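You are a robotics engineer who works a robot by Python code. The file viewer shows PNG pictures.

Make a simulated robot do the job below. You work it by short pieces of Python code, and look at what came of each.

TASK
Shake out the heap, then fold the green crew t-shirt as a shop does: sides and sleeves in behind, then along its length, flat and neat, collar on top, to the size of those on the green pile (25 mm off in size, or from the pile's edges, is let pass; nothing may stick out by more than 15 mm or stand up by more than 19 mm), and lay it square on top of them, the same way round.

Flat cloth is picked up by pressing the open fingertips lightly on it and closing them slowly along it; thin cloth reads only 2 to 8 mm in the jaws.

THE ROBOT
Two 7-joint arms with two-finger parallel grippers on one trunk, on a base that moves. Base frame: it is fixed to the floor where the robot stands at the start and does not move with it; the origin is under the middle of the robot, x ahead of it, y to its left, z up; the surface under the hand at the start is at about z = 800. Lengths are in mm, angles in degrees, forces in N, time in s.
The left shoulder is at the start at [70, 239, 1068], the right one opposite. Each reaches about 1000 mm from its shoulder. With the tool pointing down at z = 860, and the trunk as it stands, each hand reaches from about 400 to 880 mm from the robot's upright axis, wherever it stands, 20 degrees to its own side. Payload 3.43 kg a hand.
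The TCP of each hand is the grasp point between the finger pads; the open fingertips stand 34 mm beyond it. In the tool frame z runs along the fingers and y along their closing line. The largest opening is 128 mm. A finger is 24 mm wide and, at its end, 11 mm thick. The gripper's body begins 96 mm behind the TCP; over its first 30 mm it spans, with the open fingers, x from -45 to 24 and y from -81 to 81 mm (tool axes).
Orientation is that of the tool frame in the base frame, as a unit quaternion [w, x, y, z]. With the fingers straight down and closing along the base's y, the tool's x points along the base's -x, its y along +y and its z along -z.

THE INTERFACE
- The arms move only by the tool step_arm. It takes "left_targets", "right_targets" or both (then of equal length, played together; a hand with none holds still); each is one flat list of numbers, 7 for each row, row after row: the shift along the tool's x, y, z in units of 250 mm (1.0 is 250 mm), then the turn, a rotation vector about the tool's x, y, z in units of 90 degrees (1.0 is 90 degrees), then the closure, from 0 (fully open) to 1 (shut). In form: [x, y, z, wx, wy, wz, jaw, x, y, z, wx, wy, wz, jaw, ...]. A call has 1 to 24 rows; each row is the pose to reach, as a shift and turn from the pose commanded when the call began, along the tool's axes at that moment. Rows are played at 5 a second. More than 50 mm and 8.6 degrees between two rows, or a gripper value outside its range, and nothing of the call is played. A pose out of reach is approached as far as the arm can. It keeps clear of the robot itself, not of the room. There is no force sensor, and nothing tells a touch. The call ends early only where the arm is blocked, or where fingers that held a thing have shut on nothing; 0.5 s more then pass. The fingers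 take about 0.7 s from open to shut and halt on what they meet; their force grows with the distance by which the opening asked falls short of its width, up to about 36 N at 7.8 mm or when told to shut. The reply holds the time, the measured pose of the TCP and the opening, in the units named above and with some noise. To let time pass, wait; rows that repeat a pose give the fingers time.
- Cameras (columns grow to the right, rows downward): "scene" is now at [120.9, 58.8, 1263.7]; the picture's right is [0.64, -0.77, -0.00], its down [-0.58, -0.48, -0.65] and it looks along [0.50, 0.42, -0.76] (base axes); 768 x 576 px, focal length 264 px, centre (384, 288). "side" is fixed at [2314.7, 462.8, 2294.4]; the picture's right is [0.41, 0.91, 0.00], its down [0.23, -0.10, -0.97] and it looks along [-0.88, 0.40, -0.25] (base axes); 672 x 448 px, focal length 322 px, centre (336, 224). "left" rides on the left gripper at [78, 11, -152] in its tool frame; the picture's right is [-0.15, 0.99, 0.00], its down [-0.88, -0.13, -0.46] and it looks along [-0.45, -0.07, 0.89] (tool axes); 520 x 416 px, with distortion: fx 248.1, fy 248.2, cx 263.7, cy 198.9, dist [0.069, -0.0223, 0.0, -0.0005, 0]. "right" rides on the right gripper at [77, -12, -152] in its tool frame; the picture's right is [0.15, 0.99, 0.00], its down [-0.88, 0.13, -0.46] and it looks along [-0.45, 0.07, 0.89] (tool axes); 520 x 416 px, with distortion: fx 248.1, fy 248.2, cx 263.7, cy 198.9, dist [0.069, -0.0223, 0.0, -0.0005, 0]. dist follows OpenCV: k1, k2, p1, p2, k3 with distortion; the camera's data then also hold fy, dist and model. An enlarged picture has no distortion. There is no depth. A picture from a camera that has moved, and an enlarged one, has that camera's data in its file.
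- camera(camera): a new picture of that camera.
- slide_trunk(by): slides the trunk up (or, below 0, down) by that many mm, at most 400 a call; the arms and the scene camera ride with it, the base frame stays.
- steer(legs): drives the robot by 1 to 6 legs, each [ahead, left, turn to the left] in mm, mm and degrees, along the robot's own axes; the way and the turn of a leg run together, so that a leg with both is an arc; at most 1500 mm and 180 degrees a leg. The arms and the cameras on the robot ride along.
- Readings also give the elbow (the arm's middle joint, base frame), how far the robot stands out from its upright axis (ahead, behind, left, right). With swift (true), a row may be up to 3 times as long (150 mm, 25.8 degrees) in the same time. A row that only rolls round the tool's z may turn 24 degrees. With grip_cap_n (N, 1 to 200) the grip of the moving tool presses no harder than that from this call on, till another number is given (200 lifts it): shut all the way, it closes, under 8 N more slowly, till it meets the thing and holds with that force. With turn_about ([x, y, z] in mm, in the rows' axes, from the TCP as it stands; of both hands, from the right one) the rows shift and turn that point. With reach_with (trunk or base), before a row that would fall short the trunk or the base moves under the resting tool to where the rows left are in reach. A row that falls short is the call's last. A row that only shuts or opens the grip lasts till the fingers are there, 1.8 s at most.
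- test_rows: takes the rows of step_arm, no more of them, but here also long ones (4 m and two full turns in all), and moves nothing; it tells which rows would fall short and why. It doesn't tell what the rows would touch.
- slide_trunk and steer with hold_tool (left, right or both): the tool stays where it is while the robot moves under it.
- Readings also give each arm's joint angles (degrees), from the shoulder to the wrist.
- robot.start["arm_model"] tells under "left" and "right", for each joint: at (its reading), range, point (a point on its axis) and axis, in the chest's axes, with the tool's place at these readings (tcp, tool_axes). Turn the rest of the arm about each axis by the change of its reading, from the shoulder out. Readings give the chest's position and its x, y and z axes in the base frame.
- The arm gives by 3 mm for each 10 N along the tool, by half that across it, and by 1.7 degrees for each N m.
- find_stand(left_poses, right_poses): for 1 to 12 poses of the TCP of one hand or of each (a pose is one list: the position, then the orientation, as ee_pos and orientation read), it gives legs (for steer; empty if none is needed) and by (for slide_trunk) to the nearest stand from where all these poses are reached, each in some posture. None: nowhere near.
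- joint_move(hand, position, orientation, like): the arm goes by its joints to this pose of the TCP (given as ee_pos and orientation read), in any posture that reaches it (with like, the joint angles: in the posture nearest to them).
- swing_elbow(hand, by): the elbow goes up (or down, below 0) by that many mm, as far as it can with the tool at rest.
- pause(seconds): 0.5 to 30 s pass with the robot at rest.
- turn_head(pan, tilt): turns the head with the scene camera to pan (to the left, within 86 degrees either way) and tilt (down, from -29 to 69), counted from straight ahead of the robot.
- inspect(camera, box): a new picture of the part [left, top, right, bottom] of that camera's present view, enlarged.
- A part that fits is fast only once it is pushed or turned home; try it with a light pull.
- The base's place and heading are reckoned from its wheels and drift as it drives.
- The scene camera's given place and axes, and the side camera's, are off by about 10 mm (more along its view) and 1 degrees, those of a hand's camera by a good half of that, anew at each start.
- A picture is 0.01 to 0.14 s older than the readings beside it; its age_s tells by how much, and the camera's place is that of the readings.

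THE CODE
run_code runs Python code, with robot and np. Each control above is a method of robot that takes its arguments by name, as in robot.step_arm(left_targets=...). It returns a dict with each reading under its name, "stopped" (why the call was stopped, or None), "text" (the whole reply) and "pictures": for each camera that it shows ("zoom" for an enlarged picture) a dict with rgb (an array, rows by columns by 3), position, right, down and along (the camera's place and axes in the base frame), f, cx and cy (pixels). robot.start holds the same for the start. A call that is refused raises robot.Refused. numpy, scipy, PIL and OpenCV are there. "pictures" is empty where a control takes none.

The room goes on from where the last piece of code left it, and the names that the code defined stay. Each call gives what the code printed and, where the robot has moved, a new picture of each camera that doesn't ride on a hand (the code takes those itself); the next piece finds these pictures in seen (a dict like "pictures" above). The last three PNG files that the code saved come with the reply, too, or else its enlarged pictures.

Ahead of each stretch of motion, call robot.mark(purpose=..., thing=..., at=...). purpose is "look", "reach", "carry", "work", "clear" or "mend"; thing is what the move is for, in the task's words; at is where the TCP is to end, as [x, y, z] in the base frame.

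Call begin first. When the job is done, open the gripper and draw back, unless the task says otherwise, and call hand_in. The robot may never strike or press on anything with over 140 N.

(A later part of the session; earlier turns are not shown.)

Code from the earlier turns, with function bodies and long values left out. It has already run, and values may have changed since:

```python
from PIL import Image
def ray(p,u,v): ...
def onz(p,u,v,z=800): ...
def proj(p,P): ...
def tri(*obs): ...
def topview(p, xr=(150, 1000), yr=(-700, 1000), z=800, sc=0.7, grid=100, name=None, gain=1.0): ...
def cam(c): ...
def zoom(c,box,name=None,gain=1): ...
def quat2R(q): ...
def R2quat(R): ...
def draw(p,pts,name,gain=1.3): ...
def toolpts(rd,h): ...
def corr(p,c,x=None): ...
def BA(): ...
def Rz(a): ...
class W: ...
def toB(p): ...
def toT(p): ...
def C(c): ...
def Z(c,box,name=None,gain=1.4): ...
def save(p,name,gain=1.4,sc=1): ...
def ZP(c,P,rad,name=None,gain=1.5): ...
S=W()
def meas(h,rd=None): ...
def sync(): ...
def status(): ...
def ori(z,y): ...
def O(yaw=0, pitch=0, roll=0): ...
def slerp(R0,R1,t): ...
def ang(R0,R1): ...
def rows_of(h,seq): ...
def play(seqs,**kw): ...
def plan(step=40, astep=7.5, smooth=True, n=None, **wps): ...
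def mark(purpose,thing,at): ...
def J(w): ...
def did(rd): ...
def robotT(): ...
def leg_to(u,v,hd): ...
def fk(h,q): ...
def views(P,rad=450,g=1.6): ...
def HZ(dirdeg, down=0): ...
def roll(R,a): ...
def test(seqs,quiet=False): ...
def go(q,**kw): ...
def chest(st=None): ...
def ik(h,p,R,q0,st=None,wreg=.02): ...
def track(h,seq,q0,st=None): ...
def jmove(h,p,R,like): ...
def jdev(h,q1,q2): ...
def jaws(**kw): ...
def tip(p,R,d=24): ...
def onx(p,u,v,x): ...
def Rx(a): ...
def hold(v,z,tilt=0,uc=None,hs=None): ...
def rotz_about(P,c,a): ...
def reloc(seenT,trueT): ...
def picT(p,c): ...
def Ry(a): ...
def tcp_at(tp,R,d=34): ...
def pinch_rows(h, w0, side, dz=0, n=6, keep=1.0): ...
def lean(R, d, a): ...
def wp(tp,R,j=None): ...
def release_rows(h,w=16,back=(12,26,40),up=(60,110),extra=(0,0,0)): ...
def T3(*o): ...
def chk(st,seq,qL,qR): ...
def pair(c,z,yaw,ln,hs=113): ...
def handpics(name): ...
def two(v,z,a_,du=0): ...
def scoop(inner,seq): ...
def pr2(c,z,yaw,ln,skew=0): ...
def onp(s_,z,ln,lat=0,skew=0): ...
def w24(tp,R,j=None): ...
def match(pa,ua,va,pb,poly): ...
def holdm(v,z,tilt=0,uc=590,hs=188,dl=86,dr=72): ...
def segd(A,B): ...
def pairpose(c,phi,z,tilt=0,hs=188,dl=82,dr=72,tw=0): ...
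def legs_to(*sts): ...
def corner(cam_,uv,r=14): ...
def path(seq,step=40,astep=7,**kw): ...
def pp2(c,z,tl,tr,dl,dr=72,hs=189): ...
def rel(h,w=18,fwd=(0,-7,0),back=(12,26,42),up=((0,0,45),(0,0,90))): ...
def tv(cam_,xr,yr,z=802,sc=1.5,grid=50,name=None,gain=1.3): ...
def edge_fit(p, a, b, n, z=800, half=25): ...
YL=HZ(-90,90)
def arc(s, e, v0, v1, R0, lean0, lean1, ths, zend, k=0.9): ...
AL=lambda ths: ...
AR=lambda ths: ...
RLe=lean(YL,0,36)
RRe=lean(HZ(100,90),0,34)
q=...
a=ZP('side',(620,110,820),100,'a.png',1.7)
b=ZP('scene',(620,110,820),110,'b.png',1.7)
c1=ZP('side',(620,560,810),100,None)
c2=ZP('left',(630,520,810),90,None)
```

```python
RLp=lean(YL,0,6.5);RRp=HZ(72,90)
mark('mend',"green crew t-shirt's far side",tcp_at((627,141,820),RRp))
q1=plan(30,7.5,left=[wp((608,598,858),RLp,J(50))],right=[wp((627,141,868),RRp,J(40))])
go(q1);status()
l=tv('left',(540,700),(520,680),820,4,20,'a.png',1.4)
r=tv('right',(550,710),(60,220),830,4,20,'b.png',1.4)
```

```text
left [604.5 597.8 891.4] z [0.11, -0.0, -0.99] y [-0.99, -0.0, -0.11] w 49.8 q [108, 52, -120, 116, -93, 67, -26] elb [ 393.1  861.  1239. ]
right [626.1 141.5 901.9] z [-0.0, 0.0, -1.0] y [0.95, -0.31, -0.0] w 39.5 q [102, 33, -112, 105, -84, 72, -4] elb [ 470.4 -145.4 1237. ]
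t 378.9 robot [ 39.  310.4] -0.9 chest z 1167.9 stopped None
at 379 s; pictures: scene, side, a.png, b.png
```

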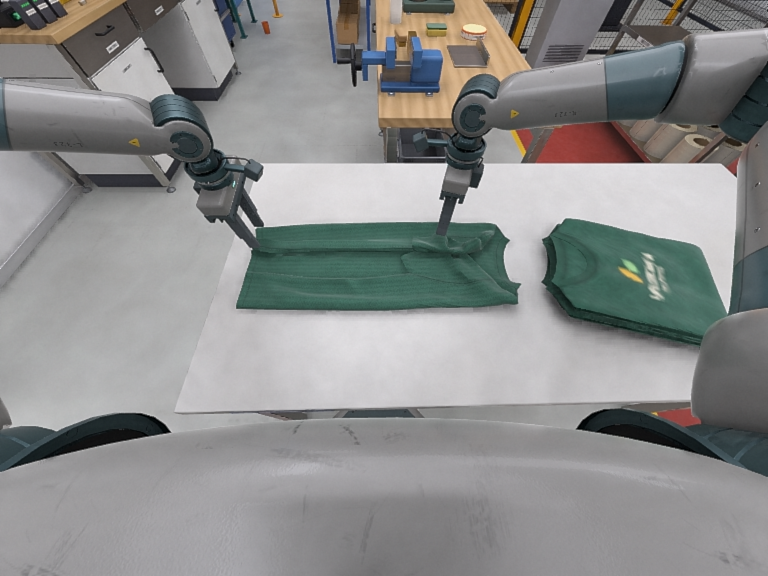

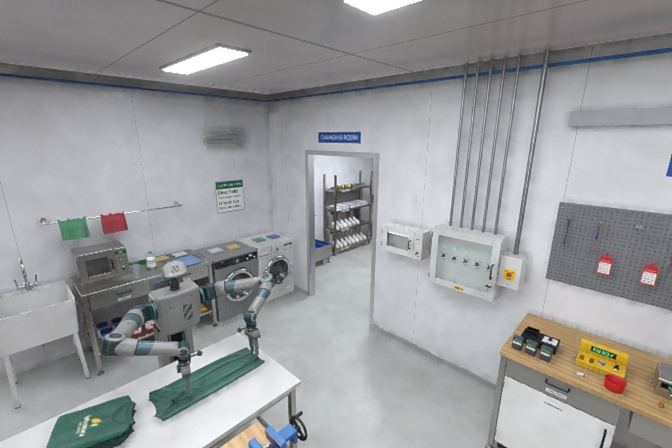

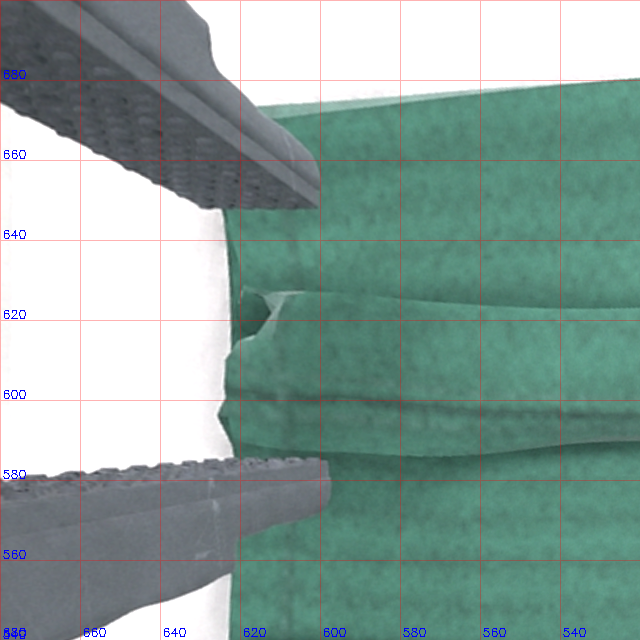

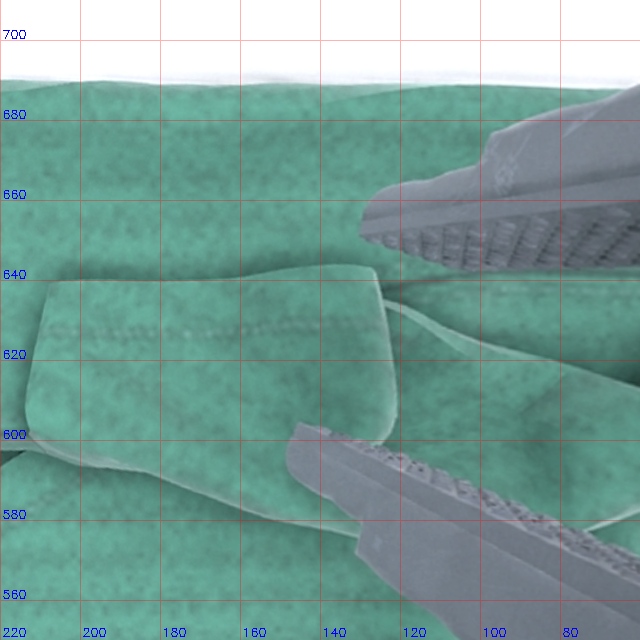

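```python
def px(p,u,v,z): return tuple(proj(p,np.array([u,v,z],float)))
poly=[px(r,635,123,830),px(r,624,100,830),px(r,619,80,830),px(r,613,62,830)]
for uv in [(260,272),(300,255),(340,240)]: print(uv,match(a,*uv,r,poly))
# armhole seam on the flap beneath
poly=[px(b,641,118,812),px(b,640,60,812)]
seam=[(385,263),(450,268),(520,270),(560,268)]
for uv in [(330,280),(290,322),(250,348)]: print('seam',match(a,*uv,b,seam))
a2=ZP('side',(620,100,820),80,'a.png',1.7)
```

```text
(260, 272) (0.4, array([618.,  76., 820.]), (287, 357))
(300, 255) (0.2, array([622.,  92., 822.]), (289, 332))
(340, 240) (0.4, array([629., 107., 823.]), (297, 304))
seam (0.6, array([638.,  98., 814.]), (408, 265))
seam (0.2, array([642.,  78., 808.]), (454, 268))
seam (0.2, array([643.,  61., 807.]), (496, 269))
at 379 s; pictures: a.png
```

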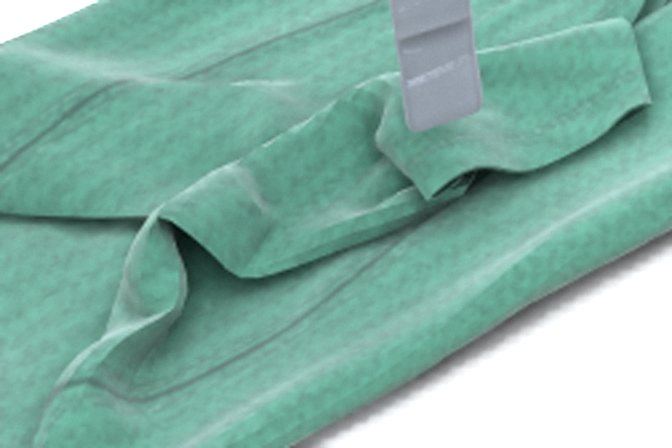

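```python
RRp=lean(HZ(72,90),162,2)
q1=plan(18,7,left=[wp((607.5,603,835),RLp,J(50)),wp((607.5,603,810.5),RLp,J(50))],right=[wp((613,100,845),RRp,J(34)),wp((613,100,817),RRp,J(34))])
if go(q1):
    print(tip(*meas('left'),34),tip(*meas('right'),34))
    go({'left':pinch_rows('left',50,1,keep=.85),'right':pinch_rows('right',34,-1,dz=1,keep=.8)})
status();handpics('a.png')
ZP('side',(620,100,820),100,'b.png',1.7)
ZP('side',(620,560,820),100,'c.png',1.7)
```

```text
[607.6 602.8 809.9] [613.3  99.9 816.6]
left [584.9 603.1 844.8] z [0.11, -0.01, -0.99] y [-0.99, -0.0, -0.11] w 6.1 q [103, 53, -123, 118, -100, 64, -23] elb [ 391.5  867.2 1217. ]
right [602.6 103.3 851.4] z [-0.03, 0.01, -1.0] y [0.95, -0.31, -0.04] w 2.7 q [99, 38, -115, 108, -87, 69, -5] elb [ 454.1 -177.5 1210. ]
t 382.2 robot [ 39.  310.4] -0.9 chest z 1169.2 stopped None
at 382 s; pictures: scene, side, a.png, b.png, c.png
```

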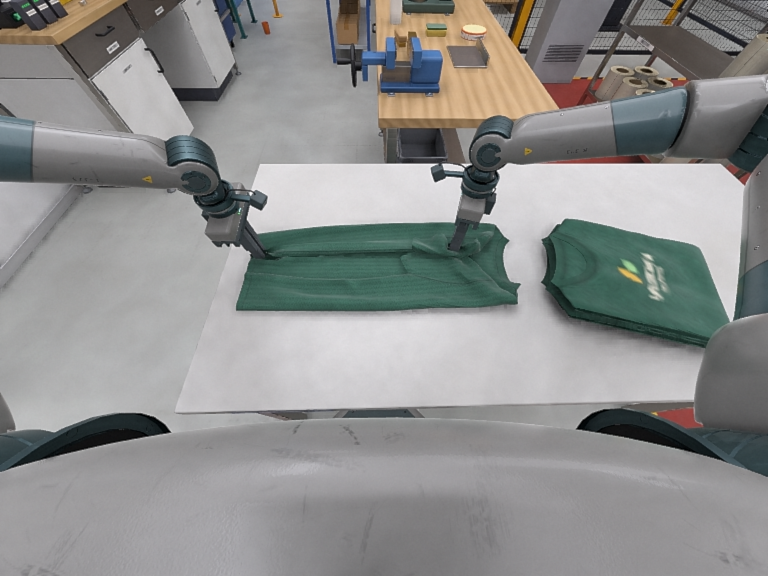

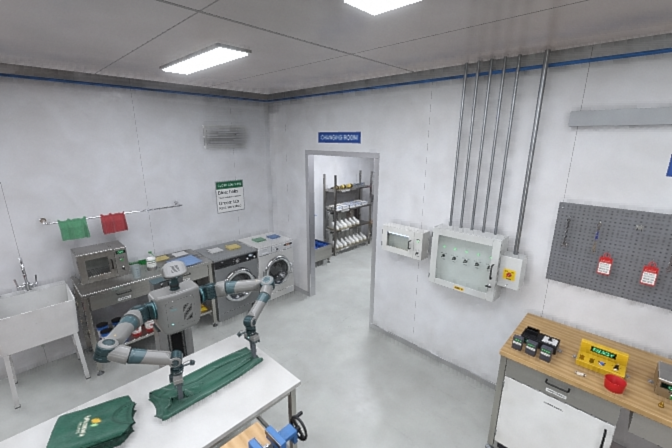

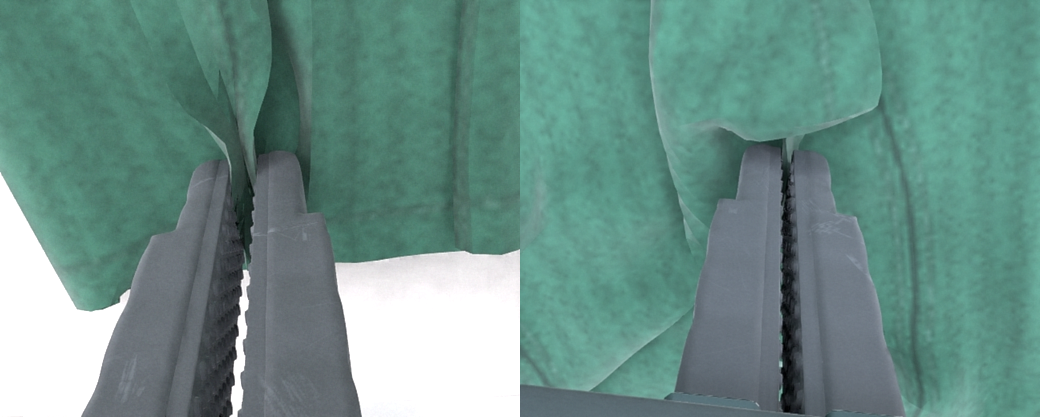

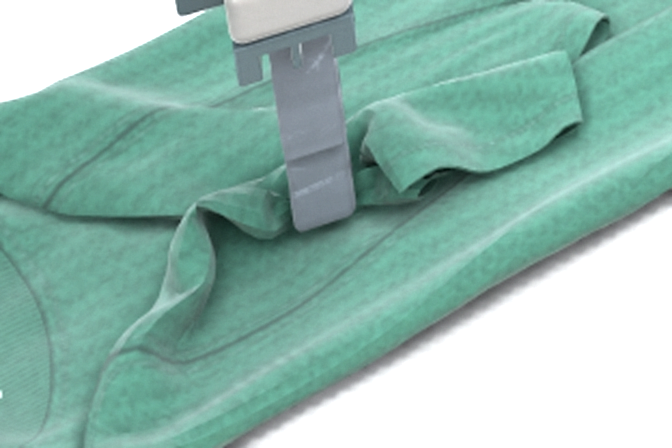

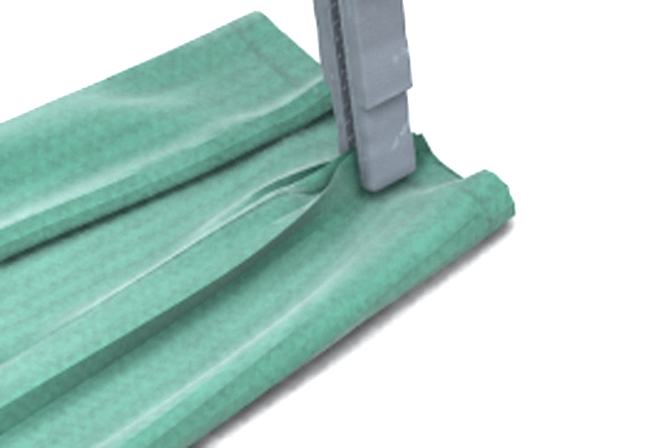

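```python
q1=plan(24,6,left=[wp((615,603,840),lean(YL,0,3)),wp((665,603,858),YL),wp((712,603,850),lean(YL,180,10))],
  right=[wp((625,103,885),HZ(78,90)),wp((680,104,945),HZ(85,90)),wp((748,105,948),lean(HZ(90,90),180,8))])
go(q1);status()
ZP('side',(640,300,800),260,'a.png',1.4)
zp=tv('scene',(380,900),(-100,700),804,1.1,50,'b.png',1.3)
ZP('side',(700,560,820),100,'c.png',1.6)
```

```text
left [717.9 602.6 883.9] z [-0.17, 0.0, -0.99] y [-0.99, -0.0, 0.17] w 5.3 q [100, 36, -117, 76, -71, 80, -55] elb [ 474.   769.5 1217. ]
right [752.2 104.8 981.4] z [-0.13, -0.0, -0.99] y [0.99, 0.0, -0.13] w 2.7 q [102, 24, -107, 66, -70, 90, -51] elb [ 498.   -83.2 1246. ]
t 385.0 robot [ 39.  310.4] -0.9 chest z 1168.4 stopped None
at 386 s; pictures: scene, side, a.png, b.png, c.png
```

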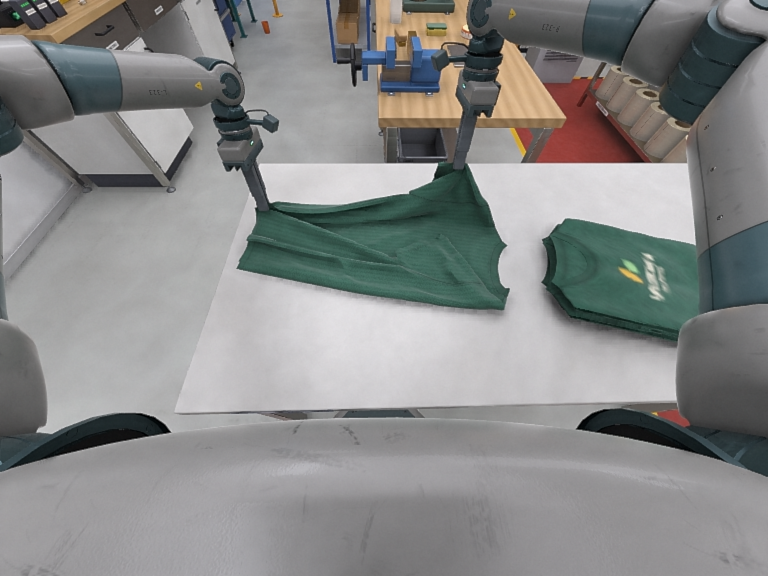

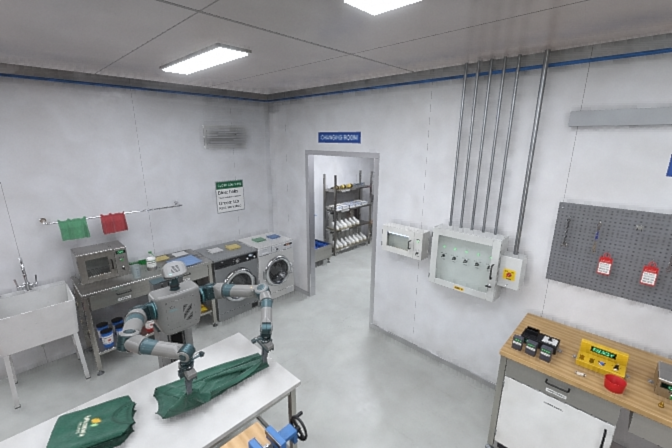

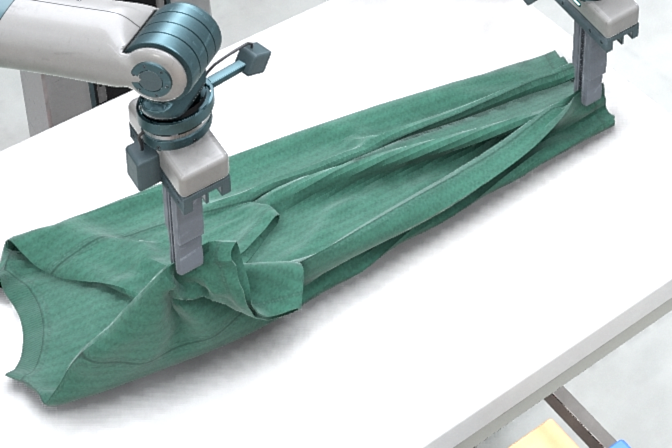

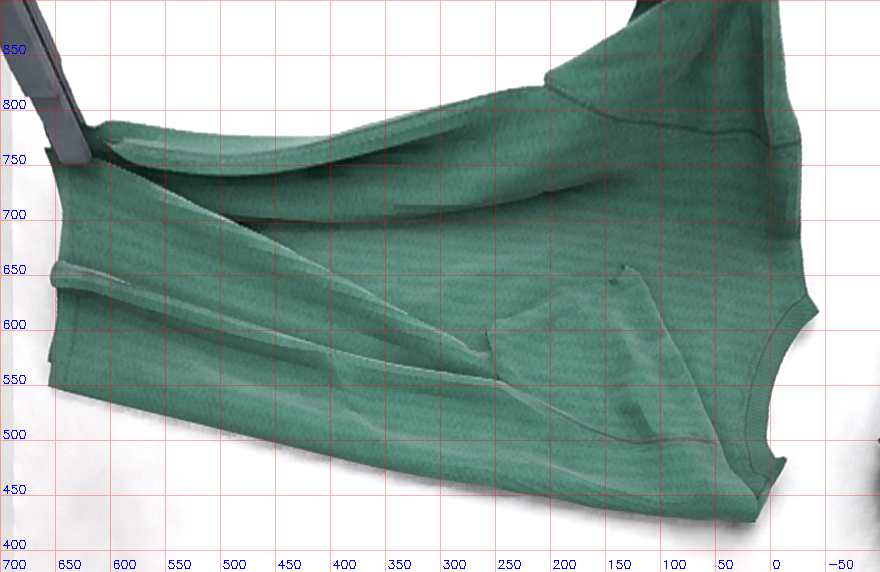

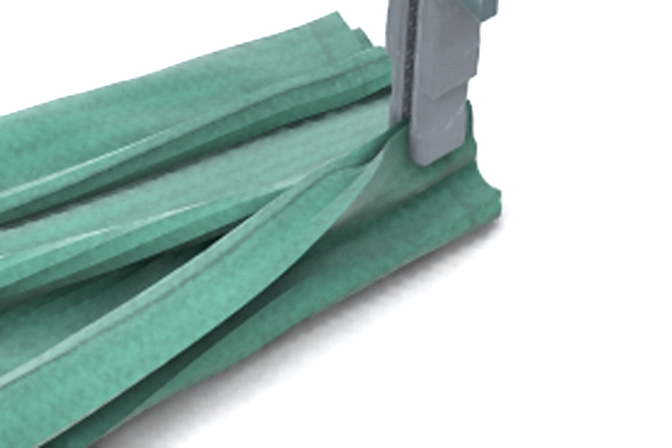

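```python
R0=S.cmd['left'][1]
rows=[wp((718,602,850),R0,J(18)),wp((725,601,849),R0,J(30)),wp((729,600,848),R0,J(34))]
rows+=[wp((745,597,843),lean(YL,180,8),J(34)),wp((762,594,836),lean(YL,180,6),J(34)),wp((780,591,828),lean(YL,180,4),J(34)),wp((798,588,822),lean(YL,180,2),J(34)),wp((814,585,820),YL,J(34))]
go({'left':rows});status()
ZP('side',(700,300,800),260,'a.png',1.4)
p=C('left'); save(p,'b.png',1.3,1.3)
ZP('side',(760,560,820),110,'c.png',1.6)
```

```text
left [814.7 584.3 853.8] z [-0.0, -0.0, -1.0] y [-1.0, -0.0, 0.0] w 34.2 q [94, 27, -114, 57, -75, 73, -62] elb [ 507.3  708.8 1182. ]
right [752.7 104.6 981. ] z [-0.13, -0.0, -0.99] y [0.99, 0.0, -0.13] w 2.7 q [102, 24, -107, 66, -70, 90, -51] elb [ 498.   -83.2 1246. ]
t 387.9 robot [ 39.  310.4] -0.9 chest z 1168.3 stopped None
at 388 s; pictures: scene, side, a.png, b.png, c.png
```

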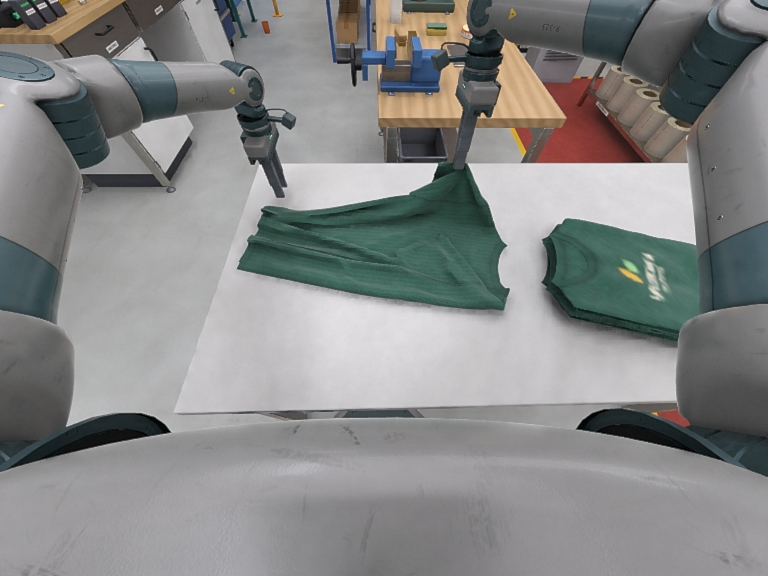

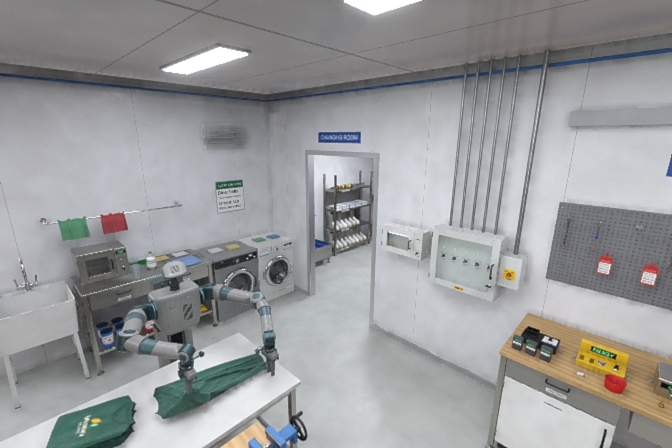

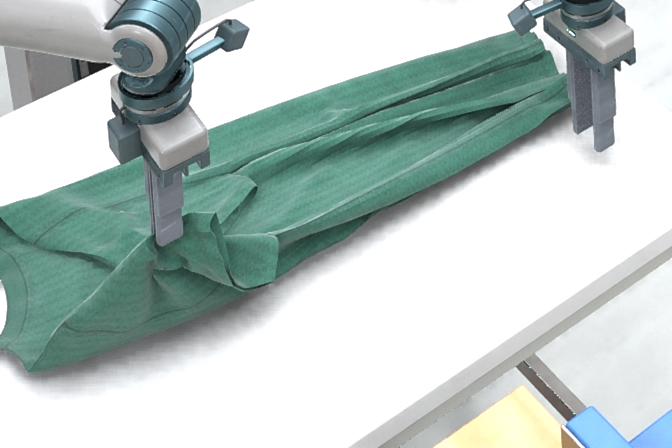

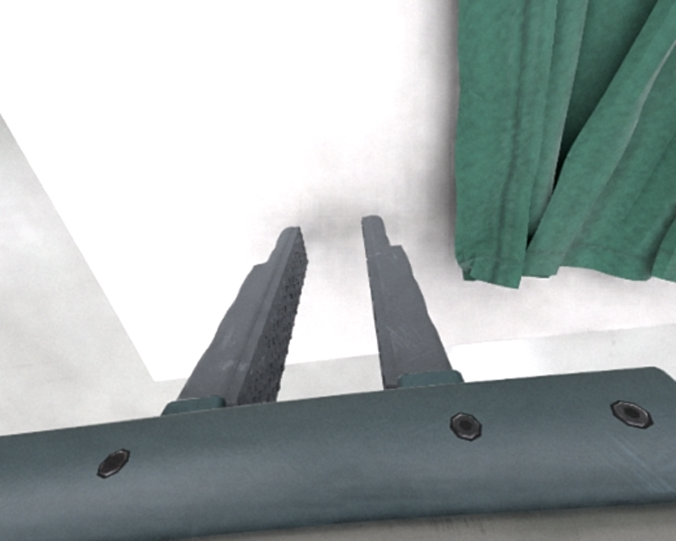

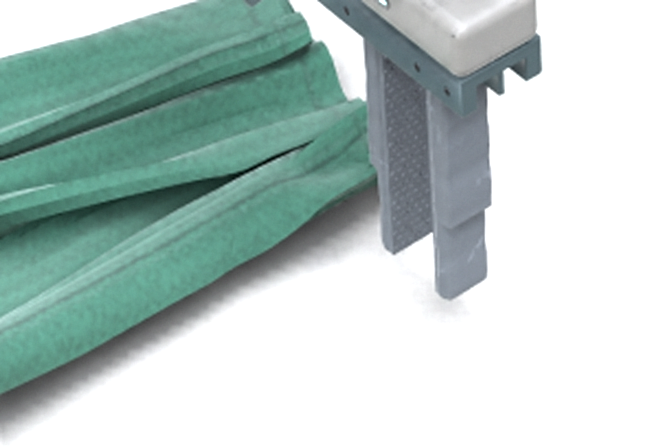

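```python
l=Z('left',[335,120,495,248],'a.png',1.8)
s2=ZP('scene',(700,590,815),110,'b.png',1.8)
zp=tv('scene',(380,900),(-100,700),804,1.1,50,'c.png',1.4)
```

```text
at 388 s; pictures: a.png, b.png, c.png
```

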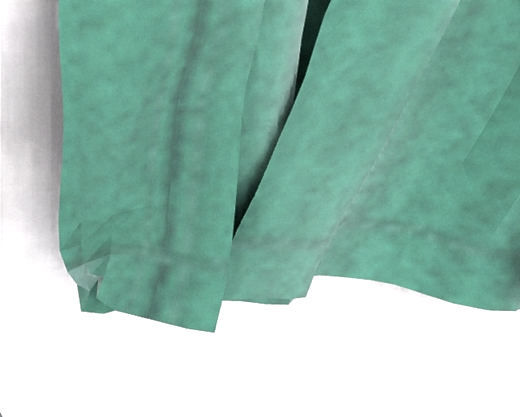

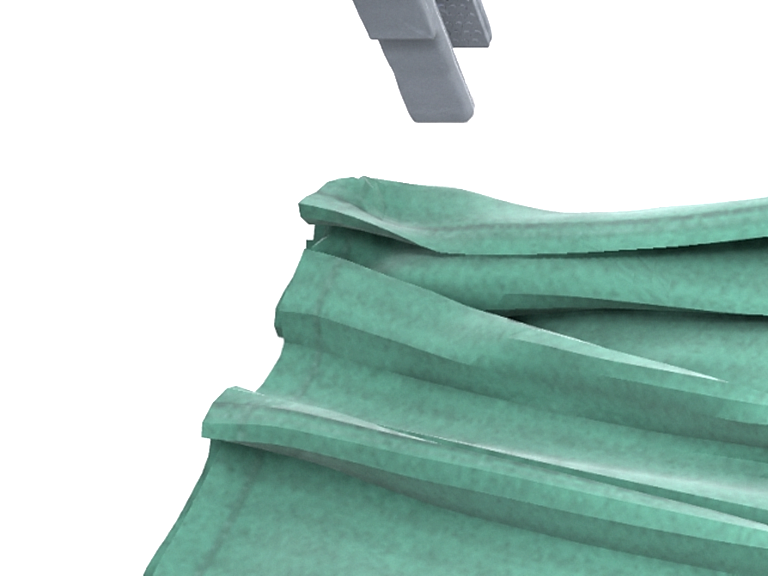

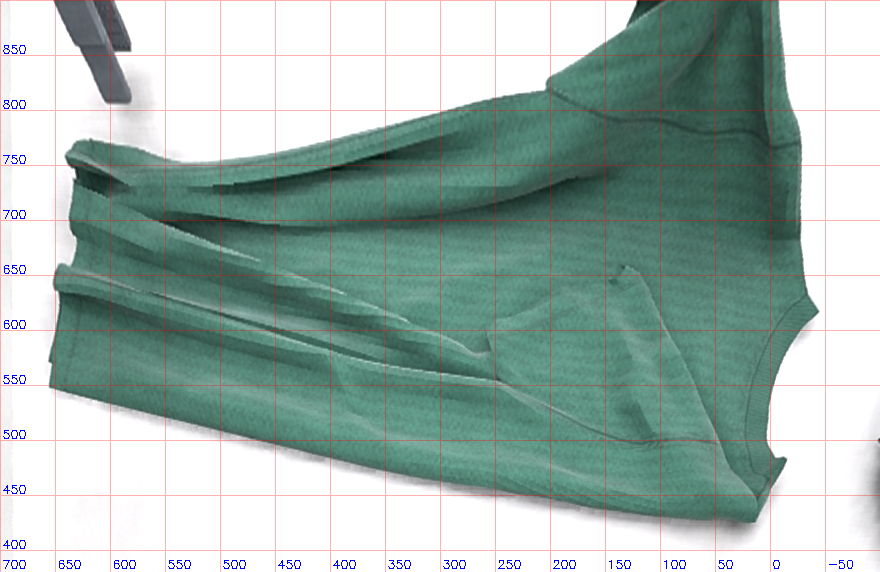

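```python
print('free corner',match(l,215,330,s2,[(300,203),(301,220)]))
print('free edge',match(l,232,240,s2,[(301,220),(370,230),(440,253)]),match(l,240,120,s2,[(370,230),(440,253),(560,253)]))
print('outer',match(l,62,250,s2,[(325,185),(355,177),(420,187)]),match(l,62,120,s2,[(355,177),(420,187),(470,190),(560,212)]))
print('seam',match(l,155,315,s2,[(300,203),(325,185),(355,177)]))
print('ridge in',match(l,305,297,s2,[(277,335),(276,312),(305,250)]),'ridge out',match(l,225,300,s2,[(276,312),(305,250),(312,230)]))
print('ridge edge',match(l,280,130,s2,[(305,250),(420,280),(520,320)]))
print(l['position'])
```

```text
free corner (0.0, array([719., 618., 840.]), (300, 205))
free edge (0.4, array([713., 600., 834.]), (353, 228)) (0.6, array([710., 576., 826.]), (422, 247))
outer (0.2, array([747., 601., 826.]), (374, 180)) (0.2, array([746., 572., 823.]), (452, 189))
seam (0.0, array([730., 614., 837.]), (320, 189))
ridge in (0.0, array([685., 629., 816.]), (276, 318)) ridge out (0.0, array([708., 622., 823.]), (301, 259))
ridge edge (1.0, array([699., 582., 822.]), (403, 276))
[798.3 510.6 991.6]
at 388 s; pictures: none, as the robot has not moved
```

```python
status()
RLp=lean(YL,180,8)
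mark('mend',"green crew t-shirt's far hem corner",tcp_at((729,604,823),RLp))
q1=plan(22,7,left=[wp((800,590,858),lean(YL,180,3),J(42)),wp((735,603,868),RLp,J(47)),wp((729.5,604,850),RLp,J(47)),wp((729.5,604,823.5),RLp,J(47))])
if go(q1):
    print(tip(*meas('left'),34))
    l=Z('left',[170,110,370,270],'a.png',1.7)
    s2=ZP('scene',(720,600,825),80,'b.png',1.8)
    ZP('side',(730,590,825),80,'c.png',1.6)
```

```text
left [814.7 584.3 853.8] z [-0.0, -0.0, -1.0] y [-1.0, -0.0, 0.0] w 34.2 q [94, 27, -114, 57, -75, 73, -62] elb [ 507.3  708.8 1182. ]
right [752.7 104.6 981. ] z [-0.13, -0.0, -0.99] y [0.99, 0.0, -0.13] w 2.7 q [102, 24, -107, 66, -70, 90, -51] elb [ 498.   -83.2 1246. ]
t 387.9 robot [ 39.  310.4] -0.9 chest z 1168.3 stopped None
[730.2 603.7 823.1]
at 390 s; pictures: scene, side, a.png, b.png, c.png
```

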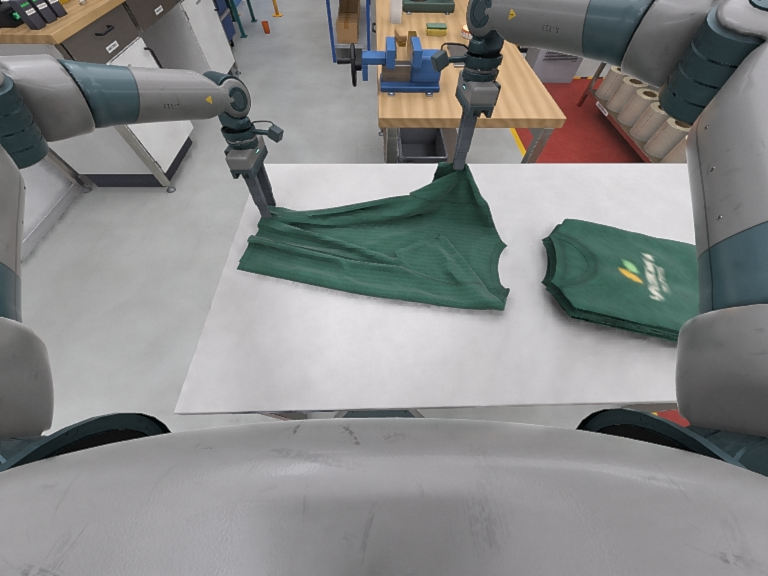

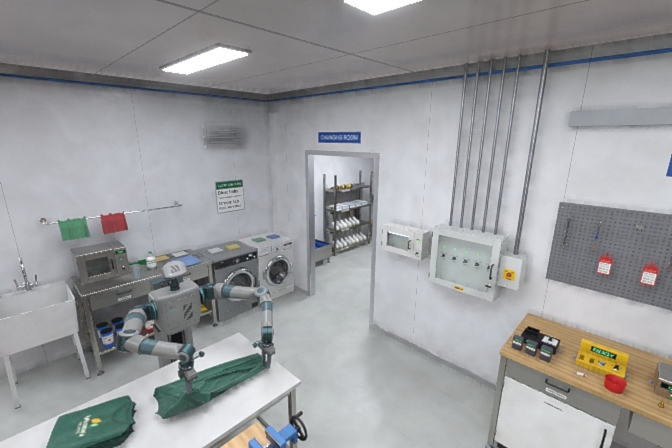

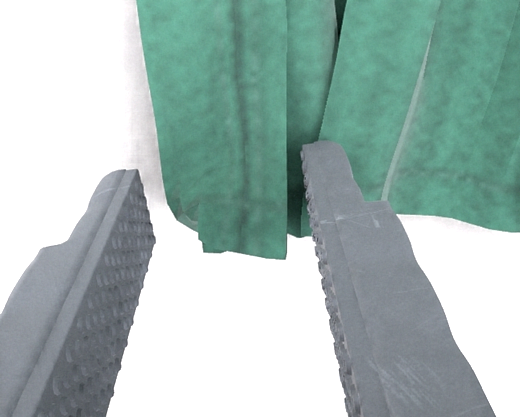

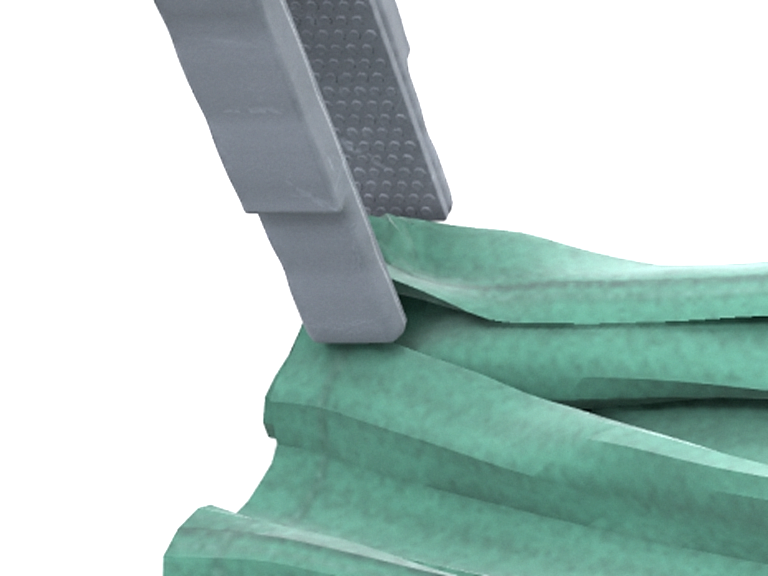

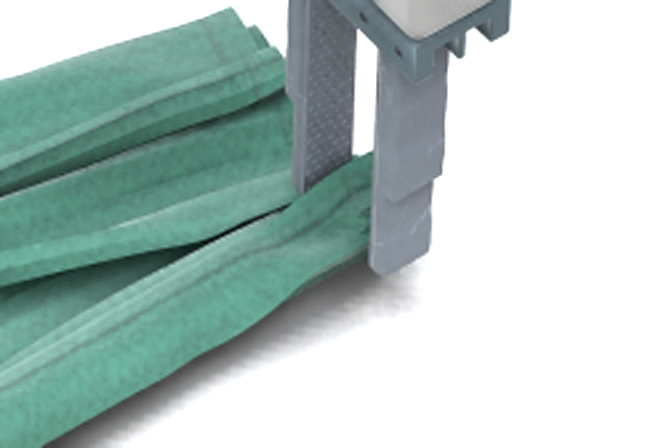

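```python
go({'left':pinch_rows('left',47,-1,dz=1,keep=.85)});status()
p,R=S.cmd['left']
go(plan(16,7,left=[(p+[14,-2,28],R,1.0)]))
l=Z('left',[170,110,370,270],'a.png',1.7)
s2=ZP('scene',(730,600,830),90,'b.png',1.8)
ZP('side',(740,590,830),90,'c.png',1.6);status()
```

```text
left [752.9 603.2 858. ] z [-0.14, -0.0, -0.99] y [-0.99, -0.0, 0.14] w 4.2 q [96, 32, -115, 66, -72, 79, -59] elb [ 489.4  745.1 1193. ]
right [752.8 104.7 981. ] z [-0.13, -0.0, -0.99] y [0.99, 0.0, -0.13] w 2.7 q [102, 24, -107, 66, -70, 90, -51] elb [ 498.9  -83.6 1246. ]
t 391.6 robot [ 39.  310.4] -0.9 chest z 1169.0 stopped None
left [767.  601.1 886.2] z [-0.14, -0.0, -0.99] y [-0.99, -0.0, 0.14] w 4.2 q [97, 31, -114, 63, -71, 82, -61] elb [ 493.9  735.5 1203. ]
right [752.9 104.7 980.9] z [-0.13, -0.0, -0.99] y [0.99, 0.0, -0.13] w 2.7 q [102, 24, -107, 66, -70, 90, -51] elb [ 498.9  -83.6 1246. ]
t 392.8 robot [ 39.  310.4] -0.9 chest z 1169.0 stopped None
at 393 s; pictures: scene, side, a.png, b.png, c.png
```

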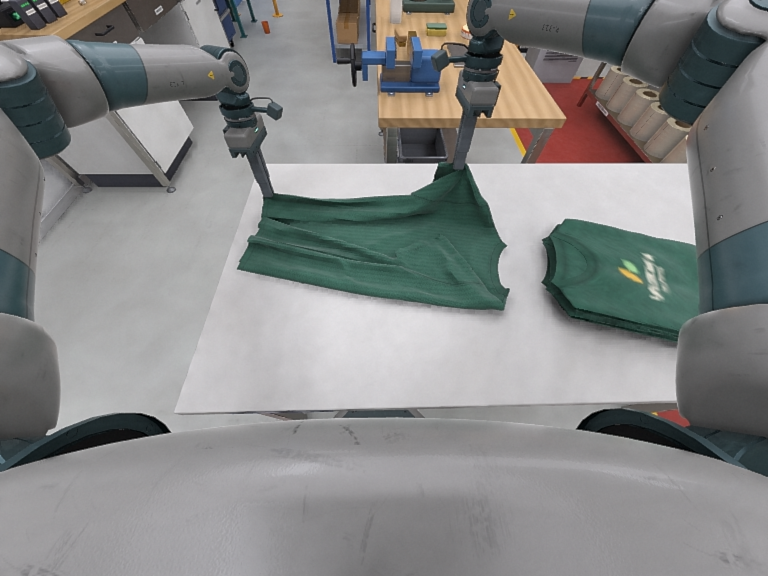

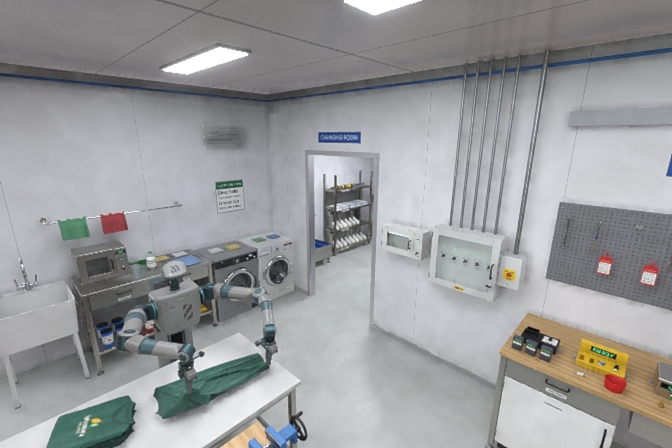

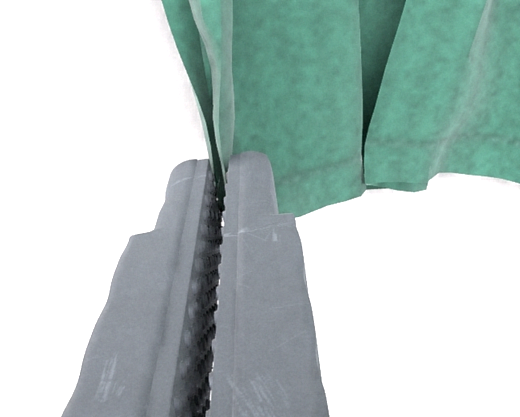

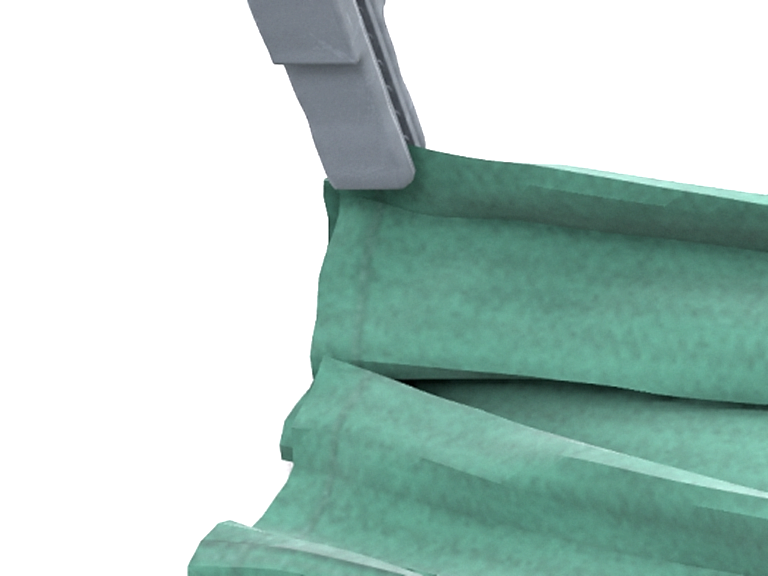

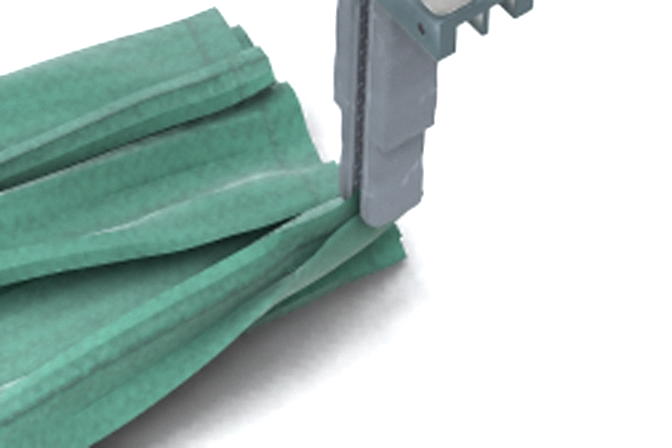

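```python
mark('mend',"green crew t-shirt's far side",(885,572,865))
q1=plan(22,6,left=[wp((785,594,915),lean(YL,180,6))],right=[wp((748,97,928),lean(HZ(88,90),180,8))])
if go(q1):
    did(robot.steer(legs=[[58,0,0]]));status()
    ZP('side',(720,300,800),280,'a.png',1.4)
    q1=plan(18,6,left=[wp((862,580,878),lean(HZ(-96,90),170,6)),wp((874,574,842),lean(HZ(-101,90),169,6))],right=[wp((838,80,895),lean(HZ(84,90),170,6)),wp((860,70,855),lean(HZ(80,90),170,4))])
    print(test(q1))
zp=tv('scene',(380,980),(-100,700),804,1.1,50,'b.png',1.4)
```

```text
left [846.9 593.5 948.5] z [-0.11, -0.0, -0.99] y [-0.99, -0.0, 0.11] w 4.2 q [102, 28, -114, 59, -68, 85, -63] elb [ 555.2  718.2 1236. ]
right [810.9  97.  961.4] z [-0.14, 0.0, -0.99] y [0.99, -0.04, -0.14] w 2.7 q [101, 25, -107, 67, -71, 88, -49] elb [ 556.5  -89.4 1236. ]
t 397.2 robot [ 95.3 307.9] -0.5 chest z 1167.7 stopped None
6 rows: every row is in reach
True
at 398 s; pictures: scene, side, a.png, b.png
```

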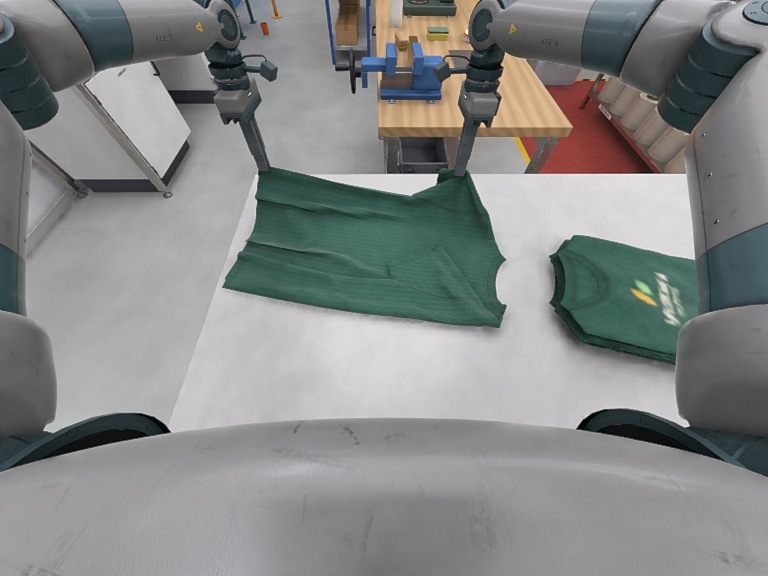

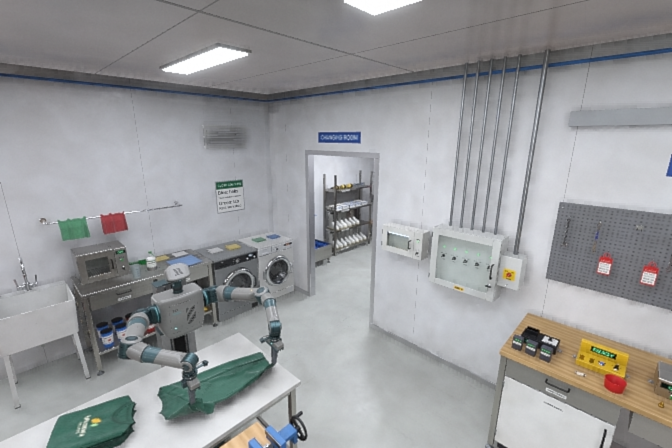

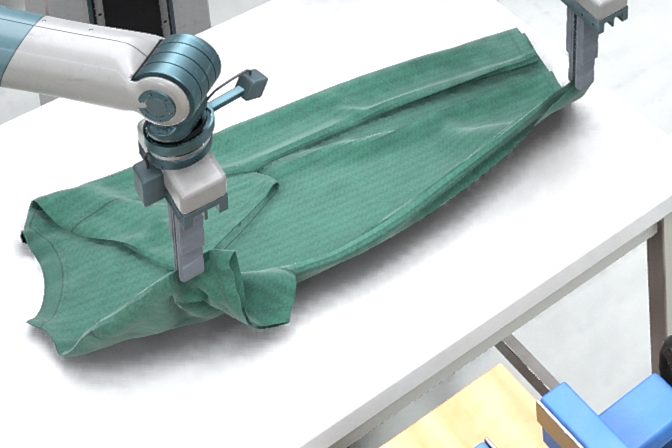

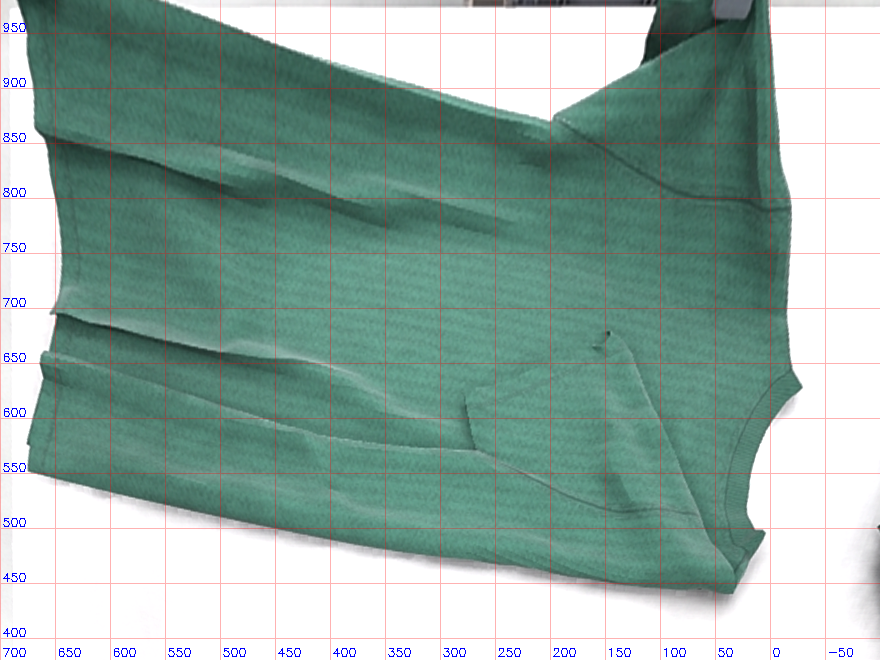

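```python
q1=plan(16,6,left=[wp((866,593,880),lean(HZ(-96,90),170,6)),wp((886,590,835),lean(HZ(-101,90),169,6))],right=[wp((832,92,895),lean(HZ(84,90),170,6)),wp((854,86,855),lean(HZ(80,90),170,4))])
go(q1);status()
ZP('side',(720,300,800),280,'a.png',1.4)
zp=tv('scene',(380,980),(-100,700),804,1.1,50,'b.png',1.4)
ZP('side',(850,130,850),110,'c.png',1.6)
```

```text
left [889.7 588.9 868.7] z [-0.1, 0.02, -0.99] y [-0.98, 0.19, 0.1] w 4.2 q [92, 19, -113, 39, -70, 83, -84] elb [ 582.8  654.6 1170. ]
right [856.1  85.5 889. ] z [-0.07, 0.02, -1.0] y [0.98, -0.18, -0.07] w 2.7 q [94, 22, -108, 57, -75, 81, -48] elb [ 568.9  -68.6 1189. ]
t 400.1 robot [ 95.3 307.9] -0.5 chest z 1167.7 stopped None
at 400 s; pictures: scene, side, a.png, b.png, c.png
```

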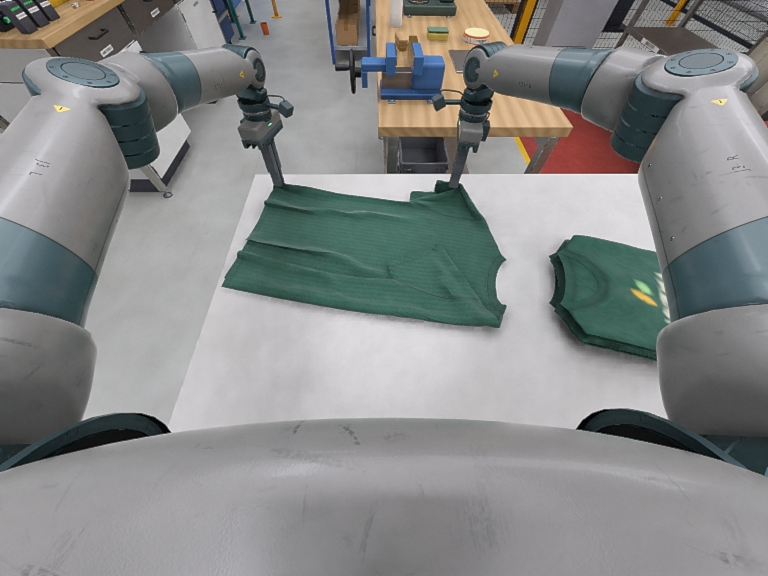

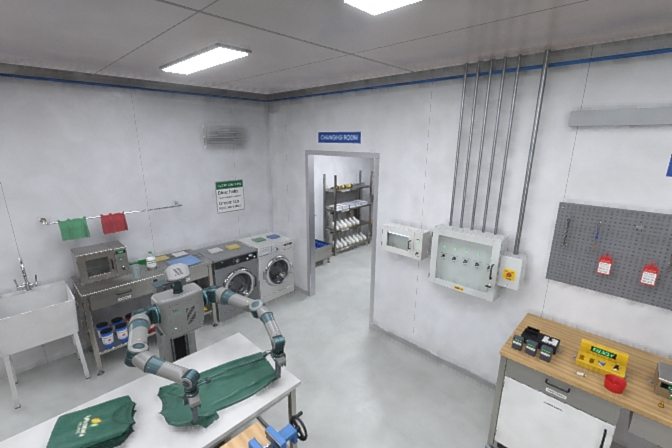

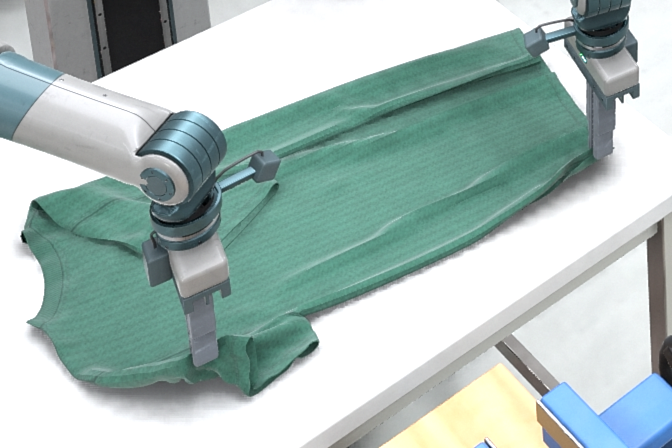

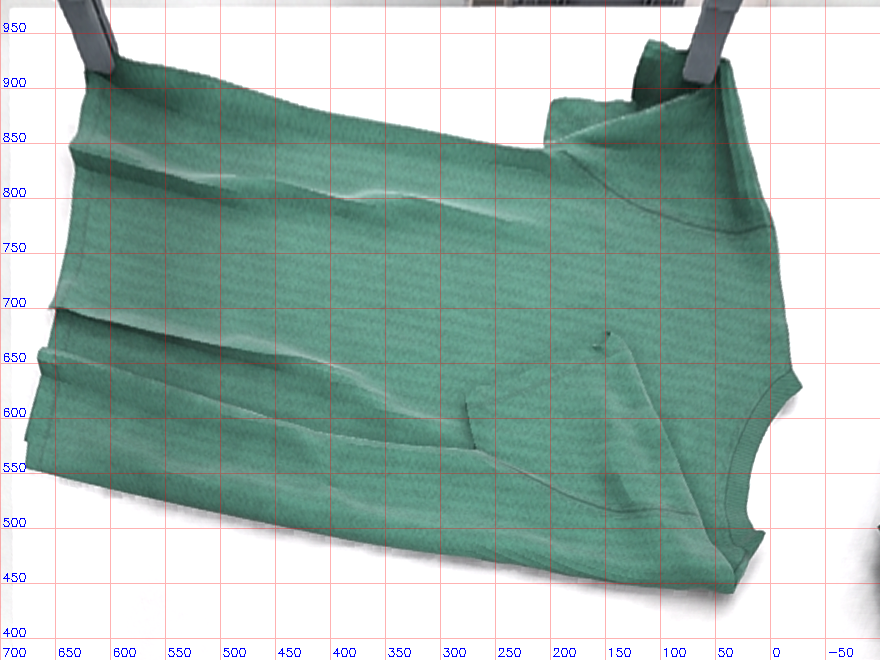

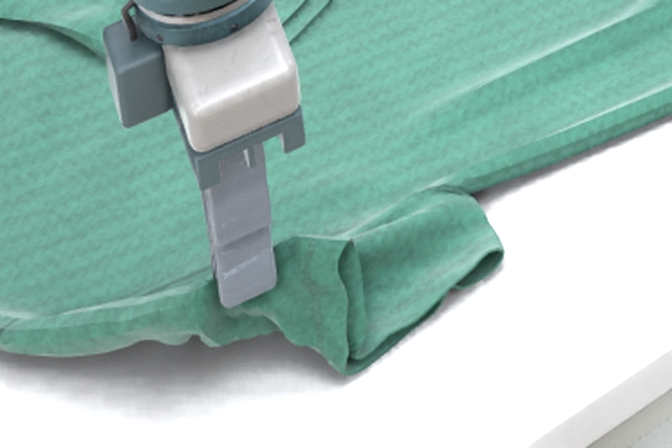

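```python
SY=-10.4;SL=Rz(SY)@np.array([1.,0,0]);SA=Rz(SY)@np.array([0,1.,0]);SO=np.array([562.,-12,0])
def sp(l,a,z): return SO+l*SL+a*SA+np.array([0,0,z])
def sc_(P): d=np.array([P[0],P[1],0])-SO;return round(float(d@SL),1),round(float(d@SA),1)
YLs=HZ(-90+SY,90)
mark('work',"green crew t-shirt's far side",sp(-25,150,850))
q1=plan(18,6,left=[wp(sp(198,652,853),lean(YLs,SY,0)),wp(sp(178,654,868),lean(YLs,SY,8))],right=[wp(sp(246,148,895),HZ(86,90)),wp(sp(208,146,930),lean(HZ(95,90),5,4))])
if go(q1):
    did(robot.steer(legs=[[-78,14,0]]));status()
    print(sc_(tip(*meas('left'),34)),sc_(tip(*meas('right'),34)))
    q2=plan(20,6,left=[wp(sp(85,655,856),lean(YLs,SY,26)),wp(sp(72,655,838),lean(YLs,SY,38))],right=[wp(sp(55,146,918),lean(HZ(112,90),22,16)),wp(sp(2,148,872),lean(HZ(124,90),34,26))])
    go(q2);status()
ZP('side',(680,300,800),280,'a.png',1.4)
def stv(cam_,name,z=806,lr=(-190,230),ar=(-60,720),sc=1.1,gain=1.35,grid=50):
    p=C(cam_);P=np.array([sp(l,a,z) for l in lr for a in ar]);uv=proj(p,P);H,Wd=p['rgb'].shape[:2]
    zp=Z(cam_,[max(0,uv[:,0].min()-3),max(0,uv[:,1].min()-3),min(Wd,uv[:,0].max()+3),min(H,uv[:,1].max()+3)])
    q=dict(zp);Rm=Rz(-SY)
    q['position']=Rm@(np.array(zp['position'])-SO)
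    for k in('right','down','along'): q[k]=Rm@np.array(zp[k])
    topview(q,lr,ar,z,sc,grid,name,gain);return q
qs=stv('scene','b.png');qd=stv('side','c.png')
```

```text
left [771.1 614.4 902.1] z [0.13, -0.03, -0.99] y [-0.97, 0.18, -0.14] w 4.2 q [101, 36, -116, 75, -79, 67, -64] elb [ 450.9  784.1 1225. ]
right [711.7 108.6 964.5] z [0.07, 0.0, -1.0] y [0.99, 0.09, 0.07] w 2.7 q [104, 32, -108, 86, -80, 78, -45] elb [ 450.3 -126.6 1252. ]
t 404.1 robot [ 15.9 323.9] -0.7 chest z 1166.9 stopped None
(97.2, 653.6) (127.7, 146.2)
left [730.9 623.3 864.3] z [0.61, -0.11, -0.79] y [-0.78, 0.14, -0.62] w 4.2 q [98, 52, -119, 107, -130, 44, -23] elb [ 376.6  878.2 1188. ]
right [578.8 124.7 902.1] z [0.36, 0.25, -0.9] y [0.75, 0.5, 0.44] w 2.7 q [99, 52, -111, 127, -114, 57, -42] elb [ 369.2 -238.3 1201. ]
t 406.7 robot [ 15.9 323.9] -0.7 chest z 1165.8 stopped None
at 407 s; pictures: scene, side, a.png, b.png, c.png
```

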